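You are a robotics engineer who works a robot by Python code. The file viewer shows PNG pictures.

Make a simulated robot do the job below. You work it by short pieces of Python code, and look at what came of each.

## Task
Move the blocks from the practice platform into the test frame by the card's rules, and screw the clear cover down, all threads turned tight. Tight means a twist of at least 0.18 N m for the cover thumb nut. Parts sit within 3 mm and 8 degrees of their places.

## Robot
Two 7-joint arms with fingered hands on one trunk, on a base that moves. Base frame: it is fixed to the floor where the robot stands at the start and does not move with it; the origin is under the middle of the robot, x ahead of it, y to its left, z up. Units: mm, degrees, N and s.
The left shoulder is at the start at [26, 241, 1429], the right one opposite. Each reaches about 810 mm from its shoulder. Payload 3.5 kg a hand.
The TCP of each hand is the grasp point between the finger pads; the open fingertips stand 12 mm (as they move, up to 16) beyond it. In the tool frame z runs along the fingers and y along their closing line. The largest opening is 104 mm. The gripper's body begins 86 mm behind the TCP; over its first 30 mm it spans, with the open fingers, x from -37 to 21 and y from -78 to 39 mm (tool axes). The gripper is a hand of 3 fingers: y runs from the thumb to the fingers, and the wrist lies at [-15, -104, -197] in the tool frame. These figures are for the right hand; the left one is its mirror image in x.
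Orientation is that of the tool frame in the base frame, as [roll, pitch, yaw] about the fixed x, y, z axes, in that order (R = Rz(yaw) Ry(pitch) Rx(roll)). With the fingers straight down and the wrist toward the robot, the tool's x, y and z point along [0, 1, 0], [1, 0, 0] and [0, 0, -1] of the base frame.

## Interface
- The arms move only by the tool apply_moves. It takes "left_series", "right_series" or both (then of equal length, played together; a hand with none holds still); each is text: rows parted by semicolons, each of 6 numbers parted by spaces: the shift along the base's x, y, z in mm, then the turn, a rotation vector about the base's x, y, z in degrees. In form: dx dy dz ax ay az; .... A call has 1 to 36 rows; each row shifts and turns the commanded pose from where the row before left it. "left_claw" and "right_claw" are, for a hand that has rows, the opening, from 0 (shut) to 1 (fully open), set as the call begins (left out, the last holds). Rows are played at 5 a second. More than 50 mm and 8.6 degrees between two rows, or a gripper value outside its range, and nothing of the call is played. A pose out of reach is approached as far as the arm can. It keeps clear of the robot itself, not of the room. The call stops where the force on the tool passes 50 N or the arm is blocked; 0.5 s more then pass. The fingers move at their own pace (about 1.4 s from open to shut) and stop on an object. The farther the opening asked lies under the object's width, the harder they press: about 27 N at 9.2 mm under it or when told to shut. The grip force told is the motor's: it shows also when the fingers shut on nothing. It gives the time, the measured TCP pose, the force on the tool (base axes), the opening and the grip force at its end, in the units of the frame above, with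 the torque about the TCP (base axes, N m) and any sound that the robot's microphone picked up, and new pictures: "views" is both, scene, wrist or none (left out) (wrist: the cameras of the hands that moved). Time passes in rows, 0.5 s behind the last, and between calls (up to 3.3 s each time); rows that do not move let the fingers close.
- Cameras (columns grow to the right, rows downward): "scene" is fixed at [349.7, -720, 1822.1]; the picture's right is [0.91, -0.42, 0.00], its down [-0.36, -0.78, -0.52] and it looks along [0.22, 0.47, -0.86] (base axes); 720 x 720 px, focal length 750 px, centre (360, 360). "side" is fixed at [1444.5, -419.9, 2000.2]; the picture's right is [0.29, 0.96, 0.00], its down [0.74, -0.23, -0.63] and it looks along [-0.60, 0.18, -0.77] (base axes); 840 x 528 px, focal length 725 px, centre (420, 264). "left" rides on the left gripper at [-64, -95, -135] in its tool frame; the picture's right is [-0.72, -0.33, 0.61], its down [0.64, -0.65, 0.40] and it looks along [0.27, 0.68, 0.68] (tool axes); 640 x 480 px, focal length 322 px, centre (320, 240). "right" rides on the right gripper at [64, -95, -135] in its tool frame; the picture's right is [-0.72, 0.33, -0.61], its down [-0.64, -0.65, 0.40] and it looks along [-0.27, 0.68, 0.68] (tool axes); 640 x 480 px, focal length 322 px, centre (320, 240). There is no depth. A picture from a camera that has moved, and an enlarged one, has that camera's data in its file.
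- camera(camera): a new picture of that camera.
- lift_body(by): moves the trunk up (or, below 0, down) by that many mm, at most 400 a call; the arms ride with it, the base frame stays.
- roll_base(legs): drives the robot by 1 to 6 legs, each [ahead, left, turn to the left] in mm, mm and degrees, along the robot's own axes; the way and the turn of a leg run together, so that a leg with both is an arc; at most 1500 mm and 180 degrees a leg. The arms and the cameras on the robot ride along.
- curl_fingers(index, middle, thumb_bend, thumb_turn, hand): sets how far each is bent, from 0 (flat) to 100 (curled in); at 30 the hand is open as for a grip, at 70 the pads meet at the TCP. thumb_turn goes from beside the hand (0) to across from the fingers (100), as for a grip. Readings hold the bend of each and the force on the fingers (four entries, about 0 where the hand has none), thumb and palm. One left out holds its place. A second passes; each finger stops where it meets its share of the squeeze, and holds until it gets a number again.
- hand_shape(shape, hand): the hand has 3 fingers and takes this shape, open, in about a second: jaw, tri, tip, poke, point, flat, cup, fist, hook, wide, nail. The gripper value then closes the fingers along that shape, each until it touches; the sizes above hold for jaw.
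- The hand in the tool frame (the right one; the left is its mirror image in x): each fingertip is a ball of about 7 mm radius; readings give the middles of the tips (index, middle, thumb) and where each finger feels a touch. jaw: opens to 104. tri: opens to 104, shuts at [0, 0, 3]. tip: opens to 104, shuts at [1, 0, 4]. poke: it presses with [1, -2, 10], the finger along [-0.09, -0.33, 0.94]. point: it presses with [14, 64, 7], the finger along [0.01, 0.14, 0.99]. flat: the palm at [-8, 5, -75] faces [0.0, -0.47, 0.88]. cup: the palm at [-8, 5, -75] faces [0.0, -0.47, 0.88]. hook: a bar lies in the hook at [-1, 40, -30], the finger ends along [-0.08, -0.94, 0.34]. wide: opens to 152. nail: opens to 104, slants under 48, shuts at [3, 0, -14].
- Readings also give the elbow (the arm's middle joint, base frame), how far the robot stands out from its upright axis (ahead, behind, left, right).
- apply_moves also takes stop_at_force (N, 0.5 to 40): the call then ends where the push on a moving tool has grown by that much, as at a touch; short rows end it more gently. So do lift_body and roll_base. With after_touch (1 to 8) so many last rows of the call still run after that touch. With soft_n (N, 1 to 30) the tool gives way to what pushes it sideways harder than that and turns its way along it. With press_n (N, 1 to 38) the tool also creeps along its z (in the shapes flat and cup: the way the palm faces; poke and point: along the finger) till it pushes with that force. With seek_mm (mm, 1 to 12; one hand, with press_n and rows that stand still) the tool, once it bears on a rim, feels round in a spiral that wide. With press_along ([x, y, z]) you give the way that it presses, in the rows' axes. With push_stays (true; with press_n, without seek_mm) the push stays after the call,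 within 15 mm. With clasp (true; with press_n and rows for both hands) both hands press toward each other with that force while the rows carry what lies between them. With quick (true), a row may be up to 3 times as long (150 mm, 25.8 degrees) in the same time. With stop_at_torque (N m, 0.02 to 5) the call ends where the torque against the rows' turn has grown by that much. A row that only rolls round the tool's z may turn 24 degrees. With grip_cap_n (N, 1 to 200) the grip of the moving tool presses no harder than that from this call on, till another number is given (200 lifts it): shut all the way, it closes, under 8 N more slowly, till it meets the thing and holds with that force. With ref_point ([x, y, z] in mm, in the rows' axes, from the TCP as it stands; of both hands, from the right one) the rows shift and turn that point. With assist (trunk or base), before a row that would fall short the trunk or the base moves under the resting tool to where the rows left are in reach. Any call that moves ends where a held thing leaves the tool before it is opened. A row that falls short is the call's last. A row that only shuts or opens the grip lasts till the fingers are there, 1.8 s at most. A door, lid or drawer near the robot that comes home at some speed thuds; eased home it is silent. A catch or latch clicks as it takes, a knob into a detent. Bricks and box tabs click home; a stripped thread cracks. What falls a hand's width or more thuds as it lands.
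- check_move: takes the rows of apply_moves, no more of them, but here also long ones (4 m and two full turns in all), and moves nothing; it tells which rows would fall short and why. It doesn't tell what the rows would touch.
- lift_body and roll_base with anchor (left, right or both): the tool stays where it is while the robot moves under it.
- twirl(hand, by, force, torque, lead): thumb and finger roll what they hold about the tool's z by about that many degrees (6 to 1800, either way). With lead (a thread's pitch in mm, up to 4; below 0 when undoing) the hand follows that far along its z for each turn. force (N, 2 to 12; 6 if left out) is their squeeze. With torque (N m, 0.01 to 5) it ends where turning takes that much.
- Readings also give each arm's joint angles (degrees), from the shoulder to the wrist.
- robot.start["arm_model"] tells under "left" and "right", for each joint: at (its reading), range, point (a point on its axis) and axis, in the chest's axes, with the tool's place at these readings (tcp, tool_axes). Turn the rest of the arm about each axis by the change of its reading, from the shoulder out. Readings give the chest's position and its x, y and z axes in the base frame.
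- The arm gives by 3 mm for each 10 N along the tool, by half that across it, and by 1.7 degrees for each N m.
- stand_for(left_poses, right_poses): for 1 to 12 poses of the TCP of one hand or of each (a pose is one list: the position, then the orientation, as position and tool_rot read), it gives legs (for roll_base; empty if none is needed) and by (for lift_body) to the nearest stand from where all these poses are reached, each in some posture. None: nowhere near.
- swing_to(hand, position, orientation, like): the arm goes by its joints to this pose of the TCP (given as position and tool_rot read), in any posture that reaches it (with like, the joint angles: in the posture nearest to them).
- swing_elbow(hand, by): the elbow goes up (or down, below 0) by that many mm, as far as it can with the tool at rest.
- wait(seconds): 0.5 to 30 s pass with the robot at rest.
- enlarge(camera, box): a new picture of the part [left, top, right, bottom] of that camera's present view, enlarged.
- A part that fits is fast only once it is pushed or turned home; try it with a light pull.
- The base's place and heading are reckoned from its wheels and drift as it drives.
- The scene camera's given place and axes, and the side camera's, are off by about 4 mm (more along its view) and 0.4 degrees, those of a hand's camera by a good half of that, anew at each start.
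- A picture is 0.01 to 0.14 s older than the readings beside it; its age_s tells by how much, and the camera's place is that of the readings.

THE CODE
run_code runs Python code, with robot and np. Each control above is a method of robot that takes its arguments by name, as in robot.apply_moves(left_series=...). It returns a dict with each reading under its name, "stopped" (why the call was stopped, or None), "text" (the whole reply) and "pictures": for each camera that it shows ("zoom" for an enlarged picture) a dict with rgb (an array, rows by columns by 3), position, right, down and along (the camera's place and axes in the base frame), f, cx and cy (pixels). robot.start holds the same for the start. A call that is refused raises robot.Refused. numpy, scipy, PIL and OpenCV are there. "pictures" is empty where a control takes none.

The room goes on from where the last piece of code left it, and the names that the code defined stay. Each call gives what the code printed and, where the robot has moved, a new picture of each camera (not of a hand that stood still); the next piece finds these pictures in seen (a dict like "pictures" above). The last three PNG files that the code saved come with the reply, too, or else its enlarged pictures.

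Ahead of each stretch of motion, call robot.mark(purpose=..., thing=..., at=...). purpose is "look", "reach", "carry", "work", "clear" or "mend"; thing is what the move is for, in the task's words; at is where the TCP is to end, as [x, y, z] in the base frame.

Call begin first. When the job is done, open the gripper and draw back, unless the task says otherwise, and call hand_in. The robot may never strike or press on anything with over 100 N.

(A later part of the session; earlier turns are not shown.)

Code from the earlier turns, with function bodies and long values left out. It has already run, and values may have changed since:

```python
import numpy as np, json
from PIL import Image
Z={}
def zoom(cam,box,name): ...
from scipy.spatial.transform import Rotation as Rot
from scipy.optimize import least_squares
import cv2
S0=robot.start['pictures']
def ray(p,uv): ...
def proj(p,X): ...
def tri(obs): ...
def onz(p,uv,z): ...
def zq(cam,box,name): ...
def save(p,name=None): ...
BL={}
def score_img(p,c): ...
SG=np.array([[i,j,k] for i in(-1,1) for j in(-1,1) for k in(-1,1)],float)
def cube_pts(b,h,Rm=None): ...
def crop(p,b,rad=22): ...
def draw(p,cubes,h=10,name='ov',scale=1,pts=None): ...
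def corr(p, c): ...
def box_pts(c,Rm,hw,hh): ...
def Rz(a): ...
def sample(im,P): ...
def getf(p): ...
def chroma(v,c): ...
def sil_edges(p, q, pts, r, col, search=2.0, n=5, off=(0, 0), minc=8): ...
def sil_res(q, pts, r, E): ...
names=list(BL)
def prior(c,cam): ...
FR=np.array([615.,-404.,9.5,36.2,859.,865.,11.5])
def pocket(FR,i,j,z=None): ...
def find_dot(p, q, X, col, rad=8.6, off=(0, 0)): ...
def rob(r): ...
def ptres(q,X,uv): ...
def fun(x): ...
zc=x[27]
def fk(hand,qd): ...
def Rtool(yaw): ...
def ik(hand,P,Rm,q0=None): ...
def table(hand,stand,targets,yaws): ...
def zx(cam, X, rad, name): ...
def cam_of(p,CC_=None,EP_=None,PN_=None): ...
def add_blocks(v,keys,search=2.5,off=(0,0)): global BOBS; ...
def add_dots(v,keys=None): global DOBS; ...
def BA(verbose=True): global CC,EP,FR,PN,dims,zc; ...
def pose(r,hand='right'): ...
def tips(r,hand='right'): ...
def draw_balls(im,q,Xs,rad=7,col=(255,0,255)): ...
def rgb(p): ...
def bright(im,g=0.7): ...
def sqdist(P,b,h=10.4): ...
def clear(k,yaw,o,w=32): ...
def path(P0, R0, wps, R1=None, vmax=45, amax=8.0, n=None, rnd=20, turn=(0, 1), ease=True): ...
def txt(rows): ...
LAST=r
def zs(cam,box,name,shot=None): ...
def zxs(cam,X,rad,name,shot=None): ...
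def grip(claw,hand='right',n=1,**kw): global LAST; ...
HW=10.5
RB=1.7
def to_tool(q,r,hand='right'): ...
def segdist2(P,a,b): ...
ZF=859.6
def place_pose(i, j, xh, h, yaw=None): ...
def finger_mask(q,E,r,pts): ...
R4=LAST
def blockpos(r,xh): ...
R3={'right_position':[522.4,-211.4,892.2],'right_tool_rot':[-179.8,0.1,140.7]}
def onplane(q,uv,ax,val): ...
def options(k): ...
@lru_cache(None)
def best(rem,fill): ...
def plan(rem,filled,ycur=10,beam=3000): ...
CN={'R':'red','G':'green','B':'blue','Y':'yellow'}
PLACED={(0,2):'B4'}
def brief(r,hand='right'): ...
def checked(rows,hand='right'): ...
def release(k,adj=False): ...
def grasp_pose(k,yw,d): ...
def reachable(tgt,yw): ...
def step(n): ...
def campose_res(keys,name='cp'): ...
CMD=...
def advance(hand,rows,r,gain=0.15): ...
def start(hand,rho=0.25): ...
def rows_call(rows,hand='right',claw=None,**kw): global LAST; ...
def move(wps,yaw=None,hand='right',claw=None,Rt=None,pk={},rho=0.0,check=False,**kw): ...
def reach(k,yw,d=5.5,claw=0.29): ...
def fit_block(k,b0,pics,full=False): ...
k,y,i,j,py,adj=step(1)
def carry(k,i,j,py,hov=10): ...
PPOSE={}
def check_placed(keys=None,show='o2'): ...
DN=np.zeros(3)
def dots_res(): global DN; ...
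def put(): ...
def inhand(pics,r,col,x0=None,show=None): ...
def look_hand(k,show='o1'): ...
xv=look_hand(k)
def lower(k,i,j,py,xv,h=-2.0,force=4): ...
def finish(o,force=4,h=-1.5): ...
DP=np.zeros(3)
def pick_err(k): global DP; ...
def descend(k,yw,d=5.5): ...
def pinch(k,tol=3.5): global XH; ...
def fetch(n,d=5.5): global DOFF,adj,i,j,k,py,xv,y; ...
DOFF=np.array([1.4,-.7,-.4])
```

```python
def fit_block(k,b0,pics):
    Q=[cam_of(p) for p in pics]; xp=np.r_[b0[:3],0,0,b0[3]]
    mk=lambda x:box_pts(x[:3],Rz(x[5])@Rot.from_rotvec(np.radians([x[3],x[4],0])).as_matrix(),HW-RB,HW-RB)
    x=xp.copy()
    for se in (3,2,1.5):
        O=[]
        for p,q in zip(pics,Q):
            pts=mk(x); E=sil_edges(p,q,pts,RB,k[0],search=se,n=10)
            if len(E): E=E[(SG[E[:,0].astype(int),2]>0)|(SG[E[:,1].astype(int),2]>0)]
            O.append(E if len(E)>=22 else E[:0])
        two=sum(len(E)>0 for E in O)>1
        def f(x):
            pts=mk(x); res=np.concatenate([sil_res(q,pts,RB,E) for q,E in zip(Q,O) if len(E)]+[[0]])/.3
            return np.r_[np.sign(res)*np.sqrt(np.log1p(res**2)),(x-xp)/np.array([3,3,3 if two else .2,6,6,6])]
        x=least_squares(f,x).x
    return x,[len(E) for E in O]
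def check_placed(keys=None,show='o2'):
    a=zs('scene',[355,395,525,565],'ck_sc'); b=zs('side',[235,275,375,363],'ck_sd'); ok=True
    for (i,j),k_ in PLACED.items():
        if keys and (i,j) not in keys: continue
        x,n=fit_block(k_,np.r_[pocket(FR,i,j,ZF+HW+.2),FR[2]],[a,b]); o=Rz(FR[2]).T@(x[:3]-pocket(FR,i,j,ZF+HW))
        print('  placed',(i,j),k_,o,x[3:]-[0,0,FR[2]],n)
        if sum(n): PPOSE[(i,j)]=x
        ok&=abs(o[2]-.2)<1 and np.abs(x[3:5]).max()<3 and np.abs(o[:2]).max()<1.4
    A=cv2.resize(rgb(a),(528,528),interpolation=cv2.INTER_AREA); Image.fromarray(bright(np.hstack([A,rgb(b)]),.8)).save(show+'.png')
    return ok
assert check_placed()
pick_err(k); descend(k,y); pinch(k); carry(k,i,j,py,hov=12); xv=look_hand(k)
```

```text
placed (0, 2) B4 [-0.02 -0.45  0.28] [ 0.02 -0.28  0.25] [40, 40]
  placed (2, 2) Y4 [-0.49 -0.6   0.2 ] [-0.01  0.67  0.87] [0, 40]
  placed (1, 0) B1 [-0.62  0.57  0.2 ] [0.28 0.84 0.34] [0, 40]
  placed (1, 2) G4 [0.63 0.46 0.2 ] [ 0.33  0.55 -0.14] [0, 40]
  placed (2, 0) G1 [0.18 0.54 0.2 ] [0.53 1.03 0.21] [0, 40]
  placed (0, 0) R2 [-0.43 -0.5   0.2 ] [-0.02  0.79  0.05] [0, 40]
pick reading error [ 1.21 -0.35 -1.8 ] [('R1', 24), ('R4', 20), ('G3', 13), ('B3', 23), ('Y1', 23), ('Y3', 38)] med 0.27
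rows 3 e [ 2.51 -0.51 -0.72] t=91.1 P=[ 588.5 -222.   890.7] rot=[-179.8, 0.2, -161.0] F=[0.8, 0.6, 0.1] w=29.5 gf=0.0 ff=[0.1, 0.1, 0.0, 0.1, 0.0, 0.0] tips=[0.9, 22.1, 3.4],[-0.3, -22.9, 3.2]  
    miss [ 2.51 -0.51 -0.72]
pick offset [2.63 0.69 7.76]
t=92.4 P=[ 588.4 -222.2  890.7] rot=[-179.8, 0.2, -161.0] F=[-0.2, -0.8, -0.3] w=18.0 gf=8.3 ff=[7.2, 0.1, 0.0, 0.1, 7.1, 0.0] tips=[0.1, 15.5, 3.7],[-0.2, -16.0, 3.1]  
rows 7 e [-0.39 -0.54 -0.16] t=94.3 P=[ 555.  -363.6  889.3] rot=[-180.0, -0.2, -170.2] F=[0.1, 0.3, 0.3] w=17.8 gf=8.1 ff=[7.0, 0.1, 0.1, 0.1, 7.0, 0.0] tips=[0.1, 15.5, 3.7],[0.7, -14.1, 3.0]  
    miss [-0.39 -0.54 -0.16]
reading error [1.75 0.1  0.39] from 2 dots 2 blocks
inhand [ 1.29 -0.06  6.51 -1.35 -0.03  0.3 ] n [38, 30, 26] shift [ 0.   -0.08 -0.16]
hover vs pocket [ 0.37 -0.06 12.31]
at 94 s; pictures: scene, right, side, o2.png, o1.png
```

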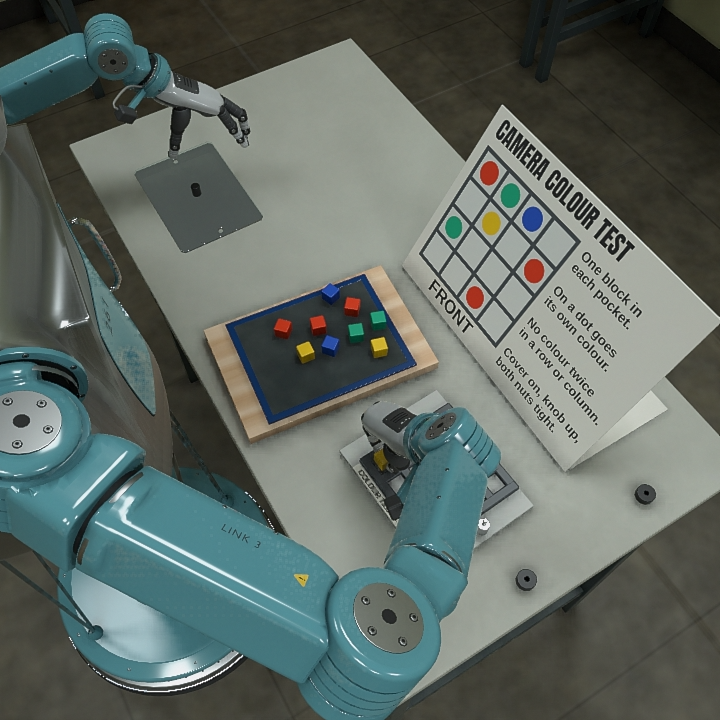

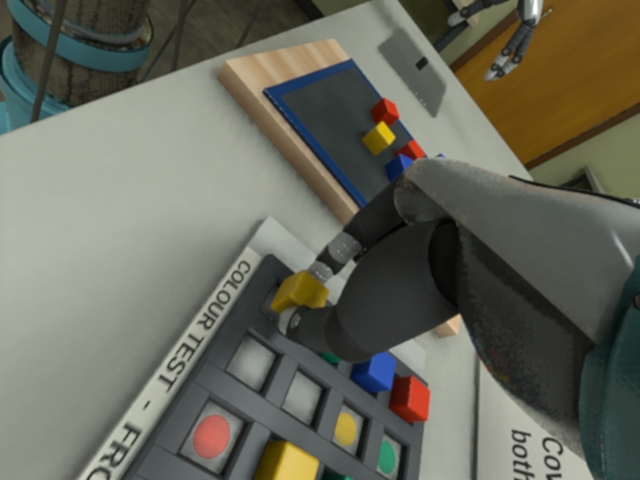

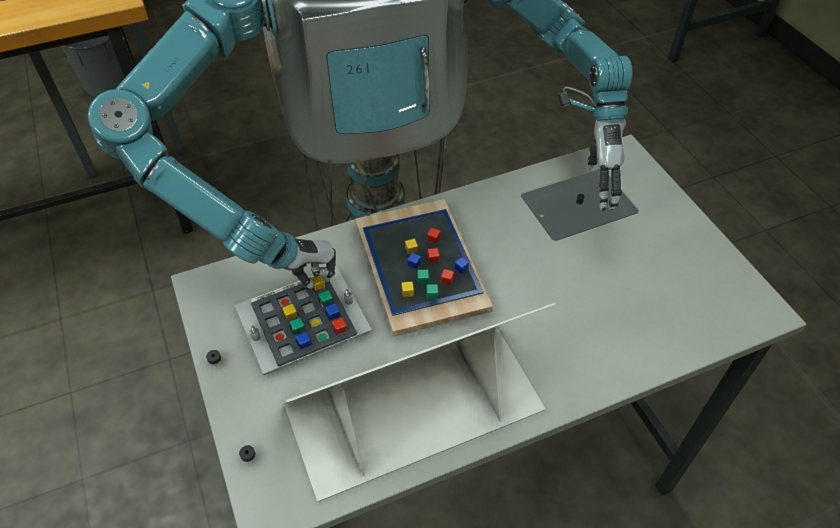

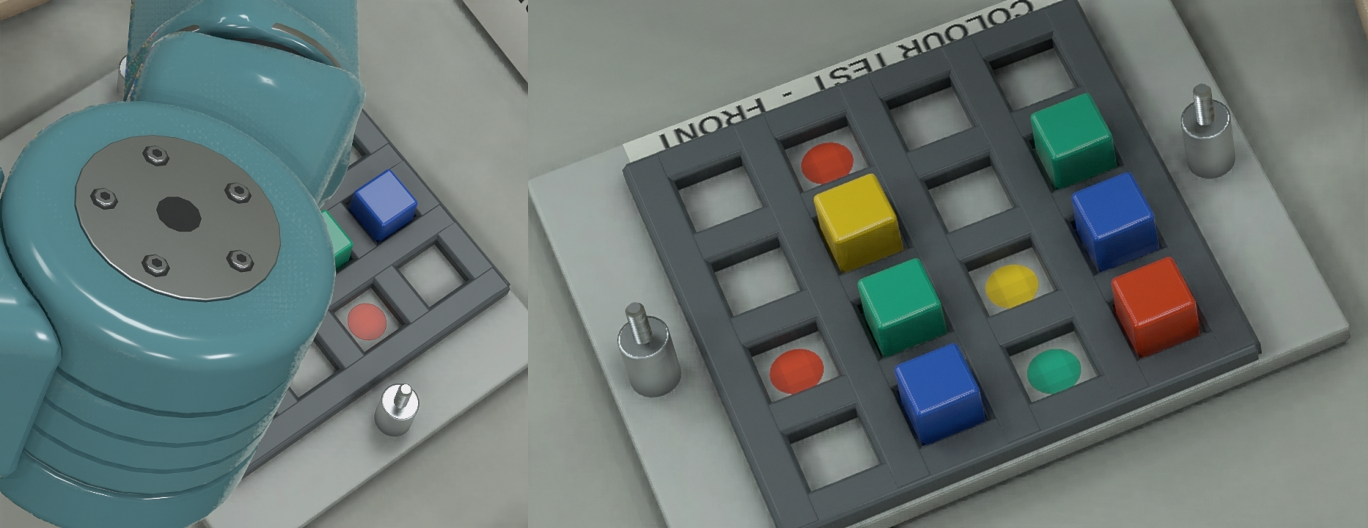

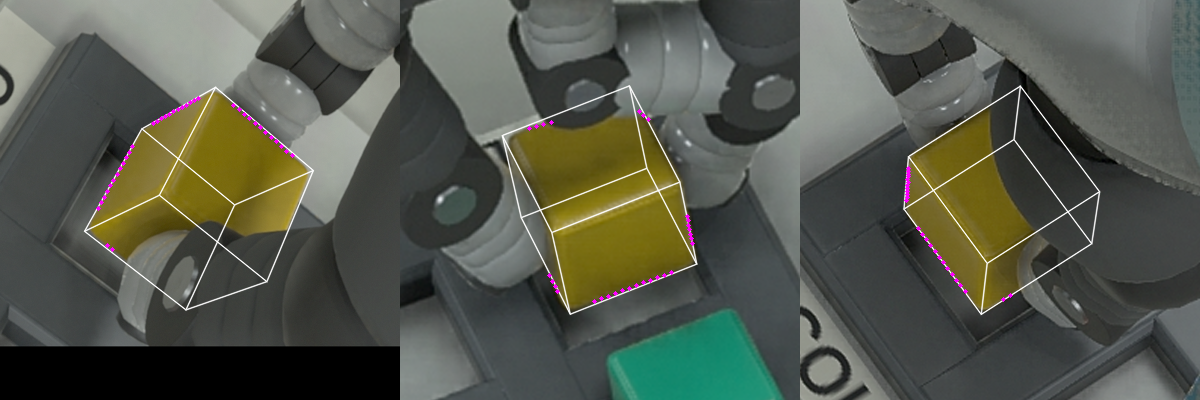

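```python
put(); fetch(6,d=5)
```

```text
rows 4 e [-0.74  0.31  0.  ] t=95.7 P=[ 553.9 -363.3  879.2] rot=[-180.0, -0.2, -170.2] F=[0.2, 0.9, 0.6] w=17.8 gf=7.9 ff=[7.8, 0.0, 0.1, 0.0, 7.4, 0.1] tips=[0.1, 15.5, 3.7],[-0.4, -16.0, 2.7] stopped in row 4 (right hand): the force on the tool changed by as much as was asked; the  
    miss [-0.74  0.31  4.32]
block vs pocket [-0.6   0.53  2.33]
e [-0.22 -1.64 -1.2 ] t=97.6 P=[ 554.3 -365.2  898. ] rot=[-179.9, -0.1, -170.3] F=[0.0, 0.3, 0.2] w=27.4 gf=0.0 ff=[0.0, 0.0, 0.1, 0.0, 0.1, 0.0] tips=[0.0, 20.3, 4.4],[0.4, -21.0, 2.5]  
--- B3 43 2 3 10 False
rows 9 e [-1.7  0.8 -0.7] t=99.9 P=[ 556.4 -168.7  911.3] rot=[-180.0, 0.1, 133.3] F=[-0.2, -0.7, 0.3] w=31.1 gf=0.1 ff=[0.1, 0.1, 0.0, 0.0, 0.0, 0.0] tips=[0.3, 22.0, 3.6],[0.1, -22.9, 3.3]  
    miss [-1.7  0.8 -0.7]
  placed (3, 0) Y3 [ 0.49 -0.17  0.2 ] [0.21 1.77 0.25] [0, 40]
pick reading error [ 0.31 -0.52 -0.68] [('R1', 24), ('B2', 18), ('R3', 15), ('R4', 24), ('B3', 38), ('Y1', 24)] med 0.43
rows 3 e [-0.16 -1.06  2.33] t=100.9 P=[ 558.2 -171.   895.2] rot=[180.0, -0.1, 133.4] F=[0.0, 0.0, -0.1] w=31.1 gf=0.1 ff=[0.0, 0.1, 0.1, 0.1, 0.0, 0.0] tips=[0.3, 22.0, 3.6],[0.1, -22.9, 3.3]  
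    miss [-0.16 -1.06  2.33]
pick offset [ 1.06  0.24 11.27]
t=102.0 P=[ 558.4 -171.4  895.3] rot=[180.0, 0.1, 133.3] F=[-0.2, -0.5, -0.1] w=19.9 gf=8.0 ff=[4.7, 0.0, 0.1, 0.0, 4.9, 0.0] tips=[1.9, 16.5, 4.1],[0.2, -16.7, 3.3]  
rows 12 e [-1.56 -0.79 -2.87] t=104.8 P=[ 605.3 -465.9  890.5] rot=[-180.0, -0.1, 99.6] F=[0.3, -0.8, -0.6] w=19.2 gf=8.0 ff=[6.4, 0.0, 0.1, 0.0, 6.3, 0.1] tips=[0.3, 15.0, 2.5],[0.2, -16.7, 3.3]  
    miss [-1.56 -0.79 -2.87]
reading error [-0.97  0.85 -2.65] from 3 dots 6 blocks
inhand [-0.76  1.49  8.95  0.17  0.1  -1.  ] n [40] shift [0. 0. 0.]
hover vs pocket [ 2.11 -2.87 14.09]
at 105 s; pictures: scene, right, side, o2.png, o1.png
```

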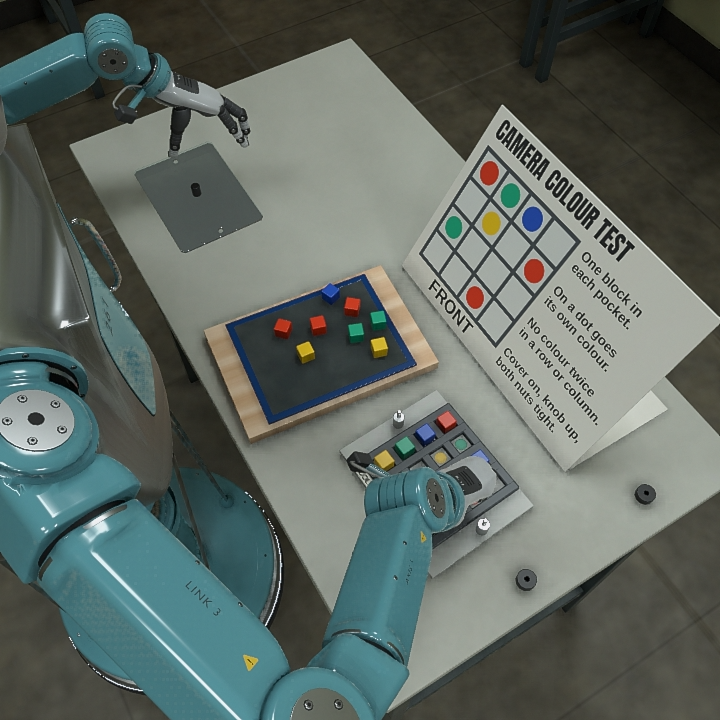

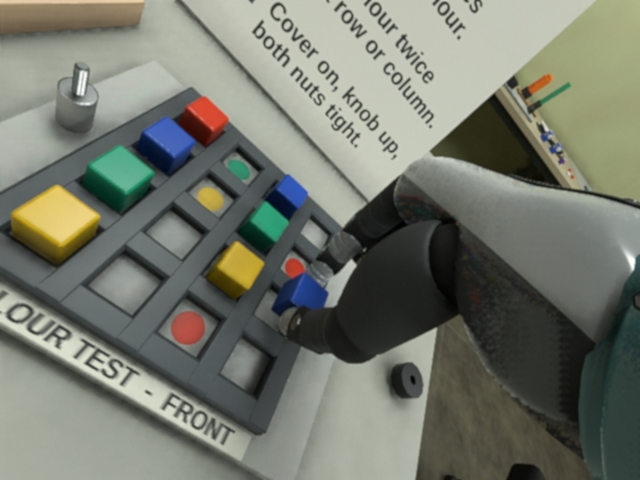

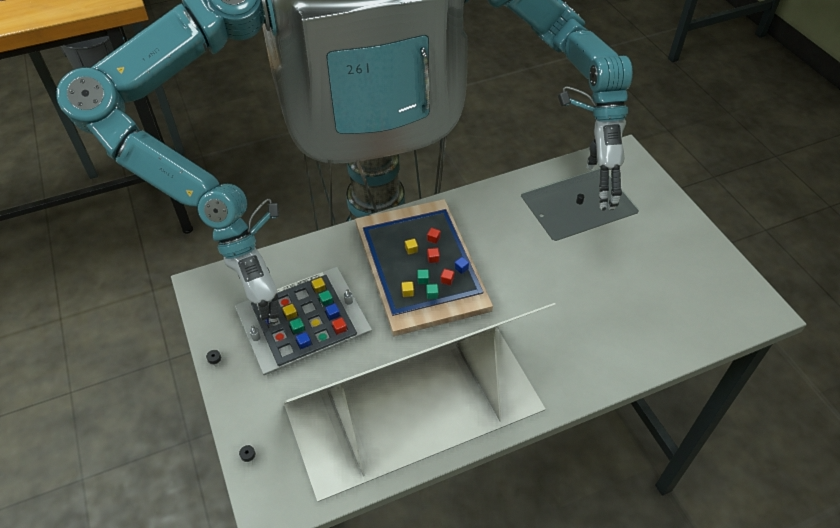

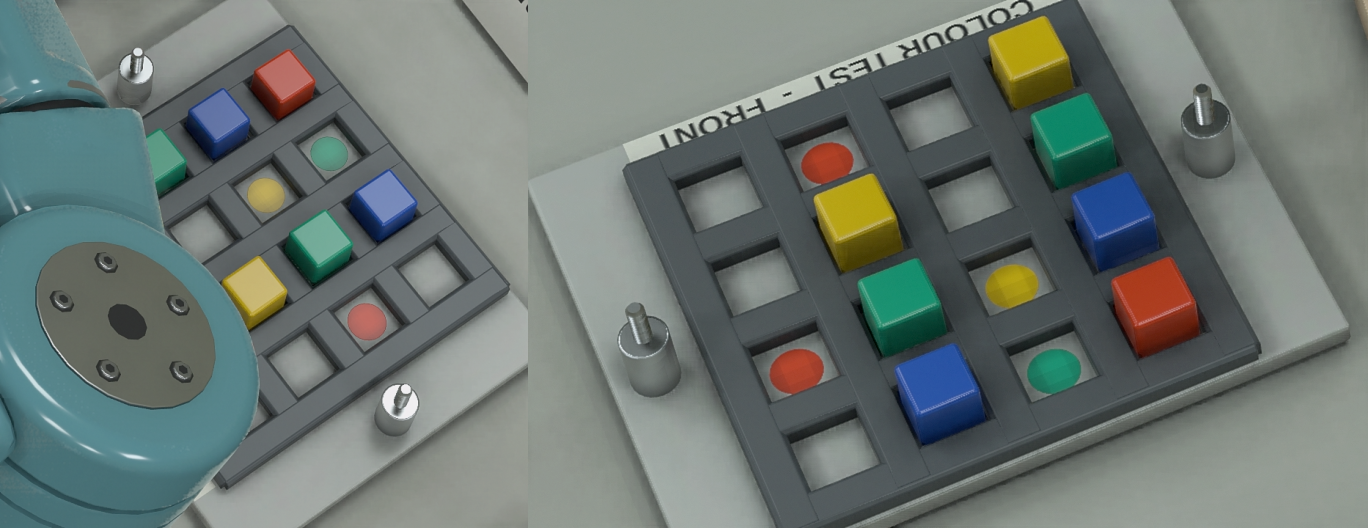

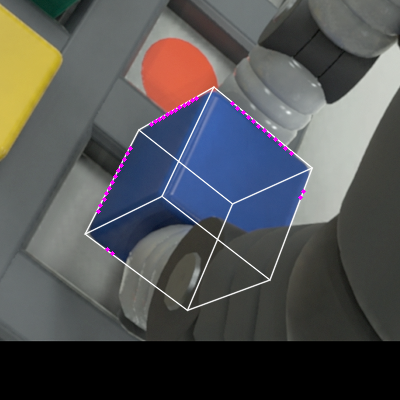

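```python
def lower(k,i,j,py,xv,h=-2.0,force=4):
    xh=np.r_[xv[:3],0,0,0.6*xv[5]]
    tgt,Rt=place_pose(i,j,xh,0,py); e=pose(LAST)[0]-CMD['right'][0]; d=0.85*DN+0.15*DOFF
    tgt=tgt+np.r_[(d-0.65*e)[:2],np.clip(0.4*(DN[2]-e[2]),-1,1)]
    robot.mark(purpose="carry",thing=CN[k[0]]+" block",at=(tgt+[0,0,max(h,0)]).tolist())
    z0=CMD['right'][0][2]
    move([np.r_[tgt[:2],min(tgt[2]+8.5,z0-.5)],tgt+[0,0,h]],Rt=Rt,pk=dict(n=4 if h<1 else 3,rnd=2,turn=(0,.4),ease=False),rho=0,stop_at_force=force)
    o0=DN.copy(); dots_res()
    o=Rz(FR[2]).T@(blockpos(LAST,xh)-pocket(FR,i,j,ZF+HW)-DN); print('block vs pocket',o); return o
def pinch(k,tol=3.5):
    global XH
    pick_err(k)
    P,R_=pose(LAST); xh=np.r_[R_.T@(np.r_[BL[k][:2],zc]+DP-P),0,0,0]; print('pick offset',xh[:3])
    assert abs(xh[0]-.45)<tol and 5.0<xh[2]<11.0
    xh[1]=-0.9; XH=xh
    grip(0.0,grip_cap_n=8)
    assert 14<LAST['right_gripper_width']<22 and LAST['right_finger_force']>5
def descend(k,yw,d=5.5):
    e=pose(LAST)[0]-CMD['right'][0]
    tgt=grasp_pose(k,yw,d)+(0.85*DP-0.65*e)*[1,1,.7]; move([tgt],yw,pk=dict(n=3),rho=0); assert LAST['stopped'] is None
XH[2]=8.3; XH[0]=0.3
xv=look_hand(k,show='o3')
put(); fetch(7,d=5.5)
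```

```text
reading error [-1.03  0.83 -2.55] from 2 dots 6 blocks
inhand [-0.24  0.49  7.59 -0.85 -0.34 -0.96] n [39] shift [0. 0. 0.]
hover vs pocket [ 1.18 -2.34 15.36]
rows 4 e [ 0.61 -0.71  0.  ] t=106.4 P=[ 605.4 -464.1  878.5] rot=[-180.0, 0.0, 99.1] F=[-0.7, 0.5, 0.0] w=19.1 gf=8.1 ff=[6.5, 0.1, 0.1, 0.0, 6.9, 0.0] tips=[0.3, 15.0, 2.5],[0.2, -16.7, 3.3] stopped in row 4 (right hand): the force on the tool changed by as much as was asked; the  
    miss [ 0.61 -0.71  2.85]
reading error [ 0.93 -0.42  0.15] from 4 dots 5 blocks
block vs pocket [-0.15  0.96  0.65]
e [-0.78 -0.51  0.4 ] t=108.1 P=[ 604.1 -464.   898.9] rot=[-180.0, 0.0, 99.1] F=[-0.1, -0.2, -0.6] w=28.7 gf=0.1 ff=[0.0, 0.1, 0.1, 0.0, 0.0, 0.1] tips=[0.6, 21.0, 3.9],[-0.1, -20.4, 3.4]  
--- Y2 -11 0 3 10 False
rows 9 e [ 0.63 -0.06 -0.9 ] t=110.4 P=[ 622.7 -202.5  911.1] rot=[179.9, 0.3, 79.5] F=[0.2, -0.7, 0.1] w=31.7 gf=0.1 ff=[0.0, 0.0, 0.1, 0.1, 0.0, 0.0] tips=[-0.1, 22.1, 3.6],[0.0, -22.6, 2.8]  
    miss [ 0.63 -0.06 -0.9 ]
  placed (2, 3) B3 [-0.36  0.18  0.25] [ 0.27 -0.55  0.96] [40, 40]
pick reading error [ 0.19 -0.61 -1.11] [('R3', 24), ('R4', 10), ('G2', 24), ('G3', 21), ('Y2', 39)] med 0.25
rows 3 e [-0.09 -0.68  0.06] t=111.3 P=[ 621.8 -203.6  892.7] rot=[-179.9, 0.2, 79.1] F=[0.3, -0.9, 0.3] w=31.7 gf=0.1 ff=[0.0, 0.0, 0.1, 0.1, 0.1, 0.0] tips=[-0.1, 22.1, 3.6],[0.0, -22.6, 2.8]  
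    miss [-0.09 -0.68  0.06]
pick reading error [-0.22 -1.13  0.32] [('R3', 24), ('R4', 12), ('G2', 24), ('G3', 21), ('Y2', 40)] med 0.38
pick offset [ 0.51 -0.54  7.83]
t=112.4 P=[ 621.9 -203.8  893. ] rot=[-179.9, 0.2, 79.1] F=[0.1, 1.0, 0.4] w=18.5 gf=8.3 ff=[4.4, 0.0, 0.0, 0.0, 4.5, 0.0] tips=[0.3, 15.5, 3.8],[-0.3, -17.2, 3.1]  
rows 10 e [ 0.42 -0.95  0.17] t=114.8 P=[ 678.1 -453.5  890.1] rot=[-180.0, 0.1, 99.6] F=[0.0, 0.1, -0.3] w=18.0 gf=8.0 ff=[6.8, 0.0, 0.0, 0.0, 7.0, 0.1] tips=[0.6, 14.9, 4.4],[-0.7, -16.2, 2.5]  
    miss [ 0.42 -0.95  0.17]
reading error [-0.34  0.24 -1.87] from 3 dots 6 blocks
inhand [ 2.58 -0.81  8.98 -1.31  0.12 -1.56] n [43] shift [0. 0. 0.]
hover vs pocket [ 0.93  1.21 12.88]
at 115 s; pictures: scene, right, side, o3.png, o2.png, o1.png
```

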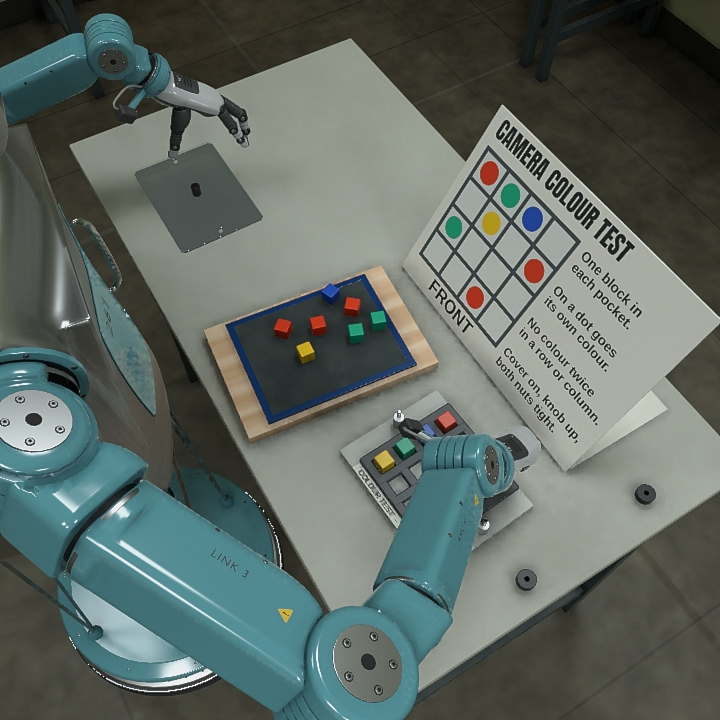

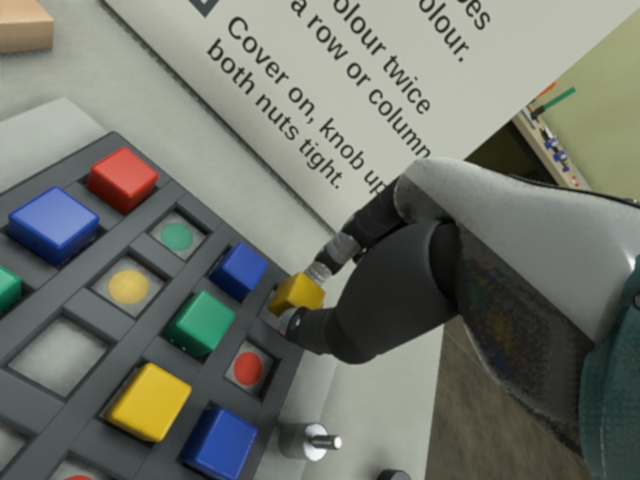

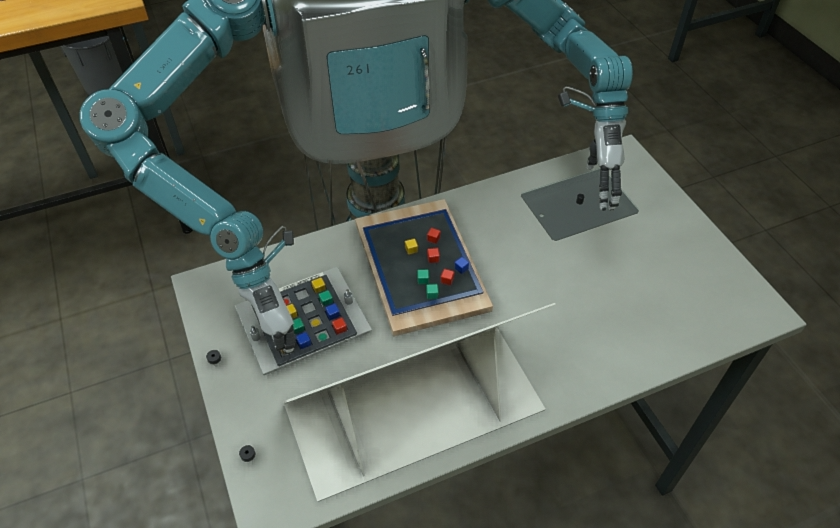

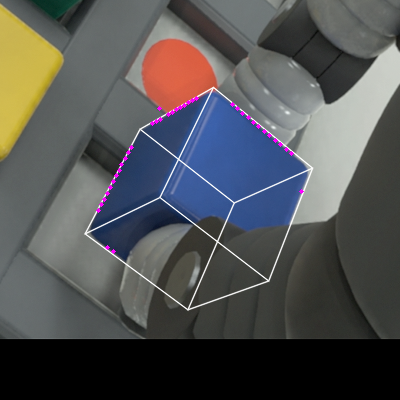

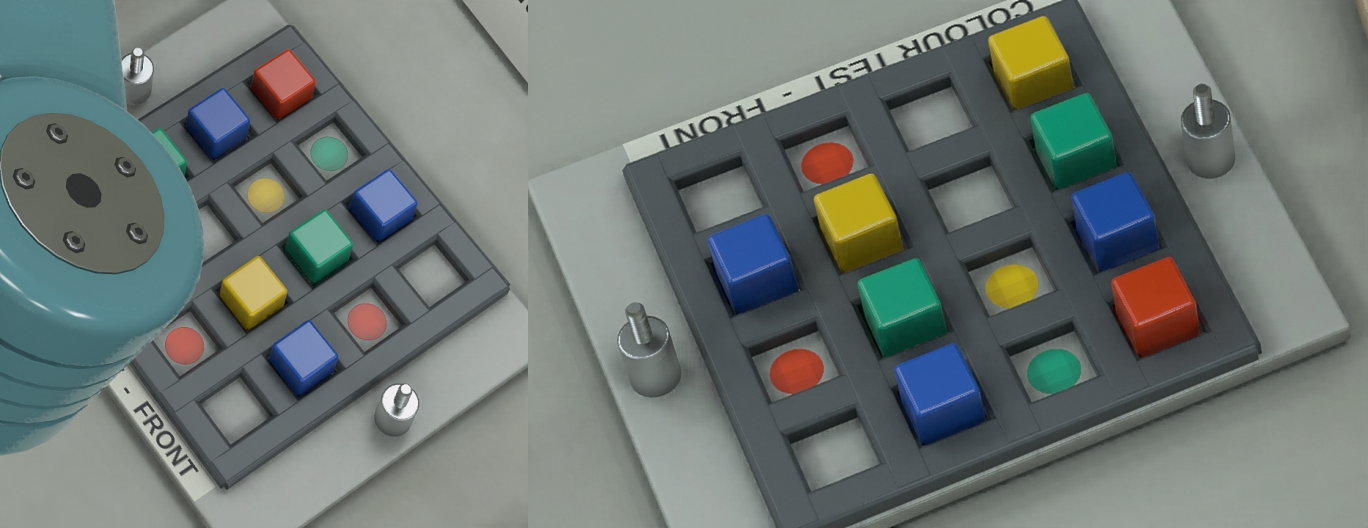

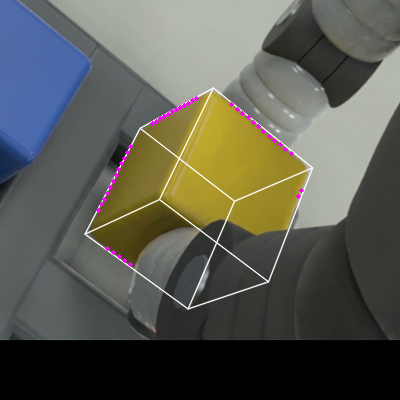

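```python
def mount(p,r,hand='right'):
    P,R_=pose(r,hand); A=np.array([p['right'],p['down'],p['along']]).T
    return R_.T@(p['position']-P),R_.T@A
for nm,p,r_ in [('start',S0['right'],robot.start),('r3',Z['r3_b'],R3),('r4',Z['r4_b'],R4),('now',Z['hb'],LAST),('now f',Z['hf'],LAST),('seen',seen['right'],LAST)]:
    t,A=mount(p,r_); print(nm,t,A[:,2]*100,p['position'],p['age_s'])
```

```text
start [  63.3   -93.66 -135.56] [-26.81  68.25  67.99] [ 244.6 -258.3 1231.7] 0.119
r3 [  63.16  -95.27 -137.38] [-26.86  68.41  67.81] [ 413.3 -244.6 1029.8] 0.127
r4 [  64.41  -93.9  -135.56] [-27.01  68.49  67.67] [ 569.  -368.5 1026.6] 0.138
now [  66.03  -93.76 -134.72] [-27.14  68.15  67.96] [ 574.6 -403.8 1024.7] 0.111
now f [  66.03  -93.76 -134.72] [-27.14  68.15  67.96] [ 574.6 -403.8 1024.7] 0.111
seen [  66.03  -93.76 -134.72] [-27.14  68.15  67.96] [ 574.6 -403.8 1024.7] 0.111
at 115 s; pictures: none, as the robot has not moved
```

```python
As=[mount(p,r_)[1] for p,r_ in [(S0['right'],robot.start),(Z['r3_b'],R3),(Z['r4_b'],R4),(Z['hb'],LAST)]]
U,_,Vt=np.linalg.svd(np.mean(As,0)); MA={'right':U@Vt}; MT={'right':np.array([64.2,-94.6,-135.3])}
Mx=np.diag([-1.,1,1]); MA['left']=Mx@MA['right']@np.diag([-1.,1,1]); MT['left']=Mx@MT['right']
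def picread(p,hand='right'):
    A=np.array([p['right'],p['down'],p['along']]).T; U,_,Vt=np.linalg.svd(A); R_=(U@Vt)@MA[hand].T
    r=dict(LAST); r[hand+'_position']=p['position']-R_@MT[hand]; r[hand+'_tool_rot']=Rot.from_matrix(R_).as_euler('xyz',degrees=True); return r
OFF=None
def look_hand(k,show='o1'):
    global OFF
    dots_res()
    pics=[zs('right',[230,240,360,338],'hb',None)]; r=picread(pics[0])
    if py>50:
        T=tips(r)[[0,2]].mean(0); pics+=[zxs('side',T,20,'sd_h'),zxs('scene',T,20,'sc_h')]
    x=inhand(pics,r,k[0],x0=XH,show=show)
    OFF=blockpos(r,x)-DN-pocket(FR,i,j,ZF+HW)
    print('hover vs pocket',Rz(FR[2]).T@OFF,'true-cmd',pose(r)[0]-DN-CMD['right'][0]); return x
def lower(k,i,j,py,xv,h=-2.0,force=4):
    global OFF
    xh=np.r_[xv[:3],0,0,0.6*xv[5]]; _,Rt=place_pose(i,j,xh,0,py)
    C=CMD['right'][0]; tgt=C-OFF
    robot.mark(purpose="carry",thing=CN[k[0]]+" block",at=(tgt+[0,0,max(h,0)]).tolist())
    move([np.r_[tgt[:2],min(tgt[2]+8.5,C[2]-.5)],tgt+[0,0,h]],Rt=Rt,pk=dict(n=4 if h<1 else 3,rnd=2,turn=(0,.4),ease=False),rho=0,stop_at_force=force)
    return where_block(xh)
def where_block(xh):
    dots_res(); r=picread(Z['hf'])
    o=Rz(FR[2]).T@(blockpos(r,xh)-pocket(FR,i,j,ZF+HW)-DN); print('block vs pocket',o); return o
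def finish(o,force=4,h=-1.5):
    s=-0.8*Rz(FR[2])@np.r_[o[:2],0]
    rows_call([[s[0],s[1],-1,0,0,0],[0,0,h-o[2]+1,0,0,0]],stop_at_force=force)
    return where_block(xv)
def descend(k,yw,d=5.5):
    true=pose(picread(Z['pf']))[0]-DP
    tgt=CMD['right'][0]+grasp_pose(k,yw,d)-true; print('true-cmd',true-CMD['right'][0])
    move([tgt],yw,pk=dict(n=3),rho=0); assert LAST['stopped'] is None
def pinch(k,tol=3.5):
    global XH
    pick_err(k)
    P,R_=pose(picread(Z['pf'])); xh=np.r_[R_.T@(np.r_[BL[k][:2],zc]+DP-P),0,0,0]; print('pick offset',xh[:3])
    assert abs(xh[0]-.45)<tol and 5.0<xh[2]<11.0
    xh[1]=-0.9; XH=xh
    grip(0.0,grip_cap_n=8)
    assert 14<LAST['right_gripper_width']<22 and LAST['right_finger_force']>5
xv=look_hand(k,show='o3')
put(); fetch(8,d=5.5)
```

```text
reading error [-0.36  0.24 -1.84] from 3 dots 6 blocks
inhand [ 1.02 -1.15  8.46 -1.27  0.38 -1.59] n [40] shift [0. 0. 0.]
hover vs pocket [ 1.06  1.14 12.7 ] true-cmd [0.93 0.52 1.3 ]
rows 4 e [0.11 0.69 0.  ] t=116.4 P=[ 677.  -453.3  878.5] rot=[-179.9, 0.2, 98.9] F=[-0.6, -0.4, 0.4] w=18.4 gf=7.8 ff=[7.9, 0.0, 0.0, 0.0, 7.5, 0.0] tips=[0.6, 14.9, 4.4],[1.6, -15.8, 3.2] stopped in row 4 (right hand): the force on the tool changed by as much as was asked; the  
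    miss [0.11 0.69 3.24]
reading error [ 0.02 -0.31 -0.28] from 3 dots 6 blocks
block vs pocket [ 0.37 -0.67  0.4 ]
e [-0.21  0.39  1.2 ] t=118.3 P=[ 676.7 -453.5  899.7] rot=[180.0, 0.3, 98.6] F=[-0.5, -0.2, -0.5] w=27.7 gf=0.1 ff=[0.0, 0.0, 0.1, 0.0, 0.0, 0.0] tips=[0.0, 19.8, 4.3],[0.8, -20.6, 3.0]  
--- G2 76 3 3 100 False
rows 10 e [ 1.35  1.55 -0.8 ] t=120.8 P=[ 642.7 -156.1  911.2] rot=[-179.9, -0.2, 166.1] F=[0.3, 0.7, 0.9] w=30.5 gf=0.0 ff=[0.1, 0.0, 0.0, 0.0, 0.0, 0.0] tips=[-0.6, 21.6, 3.9],[-0.1, -22.7, 3.1]  
    miss [ 1.35  1.55 -0.8 ]
  placed (0, 3) Y2 [ 0.14 -0.07  0.28] [ 0.24 -0.58 -2.45] [40, 40]
pick reading error [ 0.54 -1.14 -1.54] [('R1', 12), ('B2', 22), ('R3', 24), ('R4', 24), ('G2', 38), ('G3', 23)] med 0.33
true-cmd [-0.35  1.42  0.52]
rows 3 e [-1.2   0.37 -1.03] t=121.7 P=[ 640.5 -158.7  891.4] rot=[-179.9, -0.1, 166.0] F=[0.3, -0.4, 0.1] w=30.5 gf=0.1 ff=[0.0, 0.0, 0.0, 0.0, 0.1, 0.0] tips=[-0.6, 21.6, 3.9],[-0.1, -22.7, 3.1]  
    miss [-1.2   0.37 -1.03]
pick reading error [ 1.33 -0.22 -1.69] [('R1', 9), ('B2', 21), ('R3', 24), ('R4', 24), ('G2', 39), ('G3', 23)] med 0.33
pick offset [-0.32 -1.28  8.42]
t=122.8 P=[ 640.5 -158.7  891.4] rot=[-179.9, -0.1, 166.0] F=[-0.2, -1.1, -0.6] w=17.4 gf=8.3 ff=[5.4, 0.0, 0.0, 0.0, 5.3, 0.1] tips=[0.0, 16.1, 3.6],[-0.1, -16.3, 2.5]  
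rows 12 e [0.07 0.46 1.28] t=125.6 P=[ 570.7 -470.2  891.4] rot=[179.9, 0.1, -170.4] F=[0.6, 0.4, 0.5] w=17.8 gf=8.3 ff=[7.0, 0.0, 0.0, 0.1, 7.0, 0.1] tips=[1.5, 15.2, 4.4],[-0.1, -16.3, 2.5]  
    miss [0.07 0.46 1.28]
reading error [ 1.61 -0.71 -1.23] from 0 dots 3 blocks
inhand [-0.75 -1.25  7.31 -0.16 -0.13 -0.97] n [37, 44, 29] shift [-0.06 -0.16 -0.18]
hover vs pocket [ 0.04 -0.02 15.83] true-cmd [-1.85  0.88  2.93]
at 126 s; pictures: scene, right, side, o3.png, o2.png, o1.png
```

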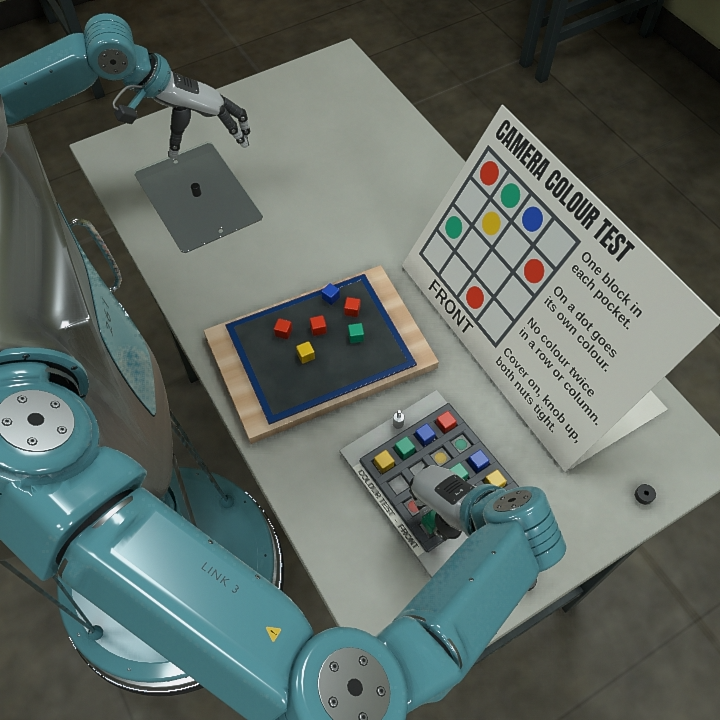

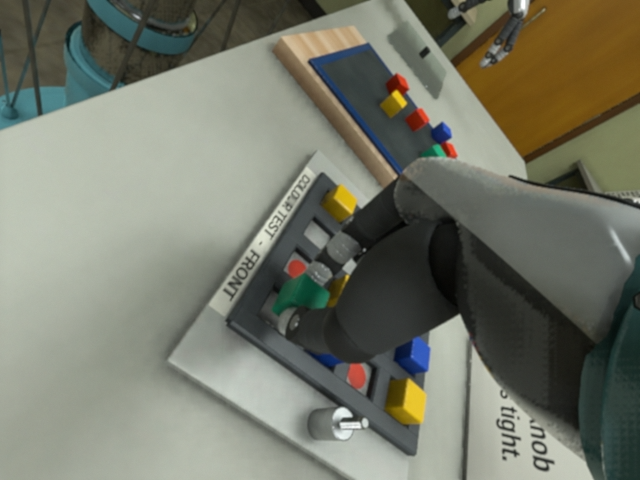

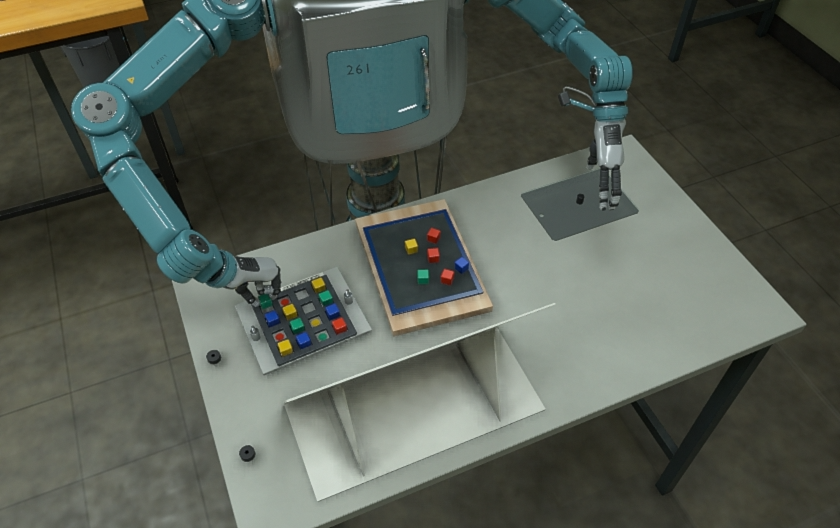

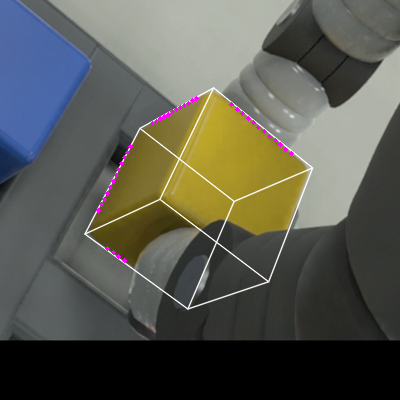

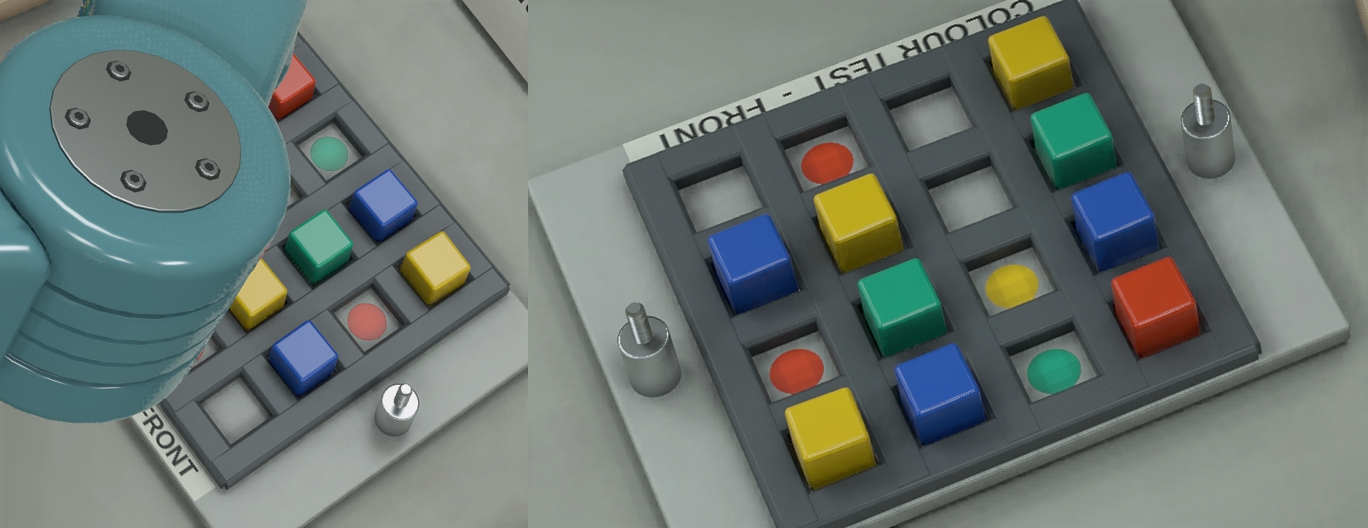

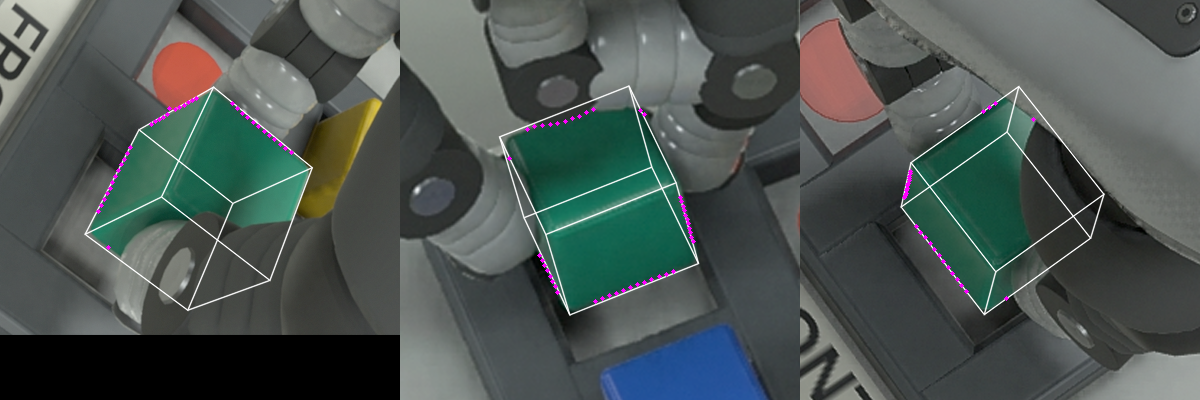

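```python
put(); fetch(9,d=4.8)
```

```text
rows 4 e [1.1  1.38 0.  ] t=127.1 P=[ 571.7 -469.2  879.4] rot=[-179.9, 0.2, -170.9] F=[-1.4, 0.6, 0.7] w=17.9 gf=8.0 ff=[8.1, 0.0, 0.0, 0.1, 7.4, 0.0] tips=[1.5, 15.2, 4.4],[0.7, -15.9, 2.9] stopped in row 4 (right hand): the force on the tool changed by as much as was asked; the  
    miss [1.1  1.38 6.92]
reading error [ 0.9  -0.24 -0.17] from 2 dots 2 blocks
block vs pocket [1.33 0.27 1.86]
e [ 0.34  0.48 -1.  ] t=129.0 P=[ 571.1 -469.9  898.4] rot=[-179.9, 0.2, -170.9] F=[-0.4, -0.3, -0.1] w=27.7 gf=0.1 ff=[0.0, 0.1, 0.1, 0.1, 0.0, 0.1] tips=[1.1, 19.7, 3.5],[0.9, -21.2, 2.7]  
--- R4 80 1 3 100 True
rows 12 e [-0.29  0.61 -2.  ] t=131.8 P=[ 555.1 -127.5  910. ] rot=[-180.0, -0.4, 169.6] F=[-0.3, 0.1, -0.5] w=30.8 gf=0.1 ff=[0.0, 0.1, 0.0, 0.0, 0.1, 0.1] tips=[0.2, 22.1, 4.0],[0.3, -22.9, 2.5]  
    miss [-0.29  0.61 -2.  ]
  placed (3, 3) G2 [ 0.61 -0.27  0.24] [ 0.42 -0.86  0.2 ] [40, 40]
pick reading error [ 1.45 -1.17 -1.38] [('R1', 24), ('B2', 8), ('R4', 36), ('G3', 20), ('Y1', 24)] med 0.18
true-cmd [ 0.11  1.66 -1.65]
rows 3 e [ 1.73  0.97 -1.5 ] t=132.9 P=[ 557.  -128.8  893.8] rot=[-180.0, -0.2, 169.7] F=[0.7, -0.1, 0.2] w=30.8 gf=0.1 ff=[0.0, 0.0, 0.0, 0.0, 0.0, 0.0] tips=[0.2, 22.1, 4.0],[0.3, -22.9, 2.5]  
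    miss [ 1.73  0.97 -1.5 ]
pick reading error [ 0.12 -2.45  0.3 ] [('R1', 24), ('R4', 39), ('G3', 19), ('Y1', 24)] med 0.18
pick offset [-0.61 -0.92  9.79]
t=134.4 P=[ 557.  -128.8  893.7] rot=[-180.0, -0.2, 169.7] F=[0.0, 0.0, -0.2] w=17.4 gf=7.4 ff=[6.3, 0.0, 0.1, 0.1, 6.3, 0.1] tips=[0.4, 14.8, 4.1],[0.4, -16.2, 2.5]  
rows 13 e [-1.25 -1.86  0.01] t=137.5 P=[ 640.3 -460.5  891.5] rot=[-179.9, -0.2, -170.5] F=[1.0, -0.2, 0.1] w=17.1 gf=8.3 ff=[6.3, 0.1, 0.1, 0.0, 6.1, 0.0] tips=[0.4, 14.8, 4.1],[0.4, -16.2, 2.5]  
    miss [-1.25 -1.86  0.01]
reading error [ 1.04 -0.8  -1.2 ] from 2 dots 7 blocks
inhand [-1.03 -0.36 11.04  1.41 -0.41  1.73] n [36, 34, 37] shift [-0.25 -0.58  0.69]
hover vs pocket [-0.89 -0.3   9.85] true-cmd [-2.33 -0.05 -0.5 ]
at 137 s; pictures: scene, right, side, o2.png, o1.png
```

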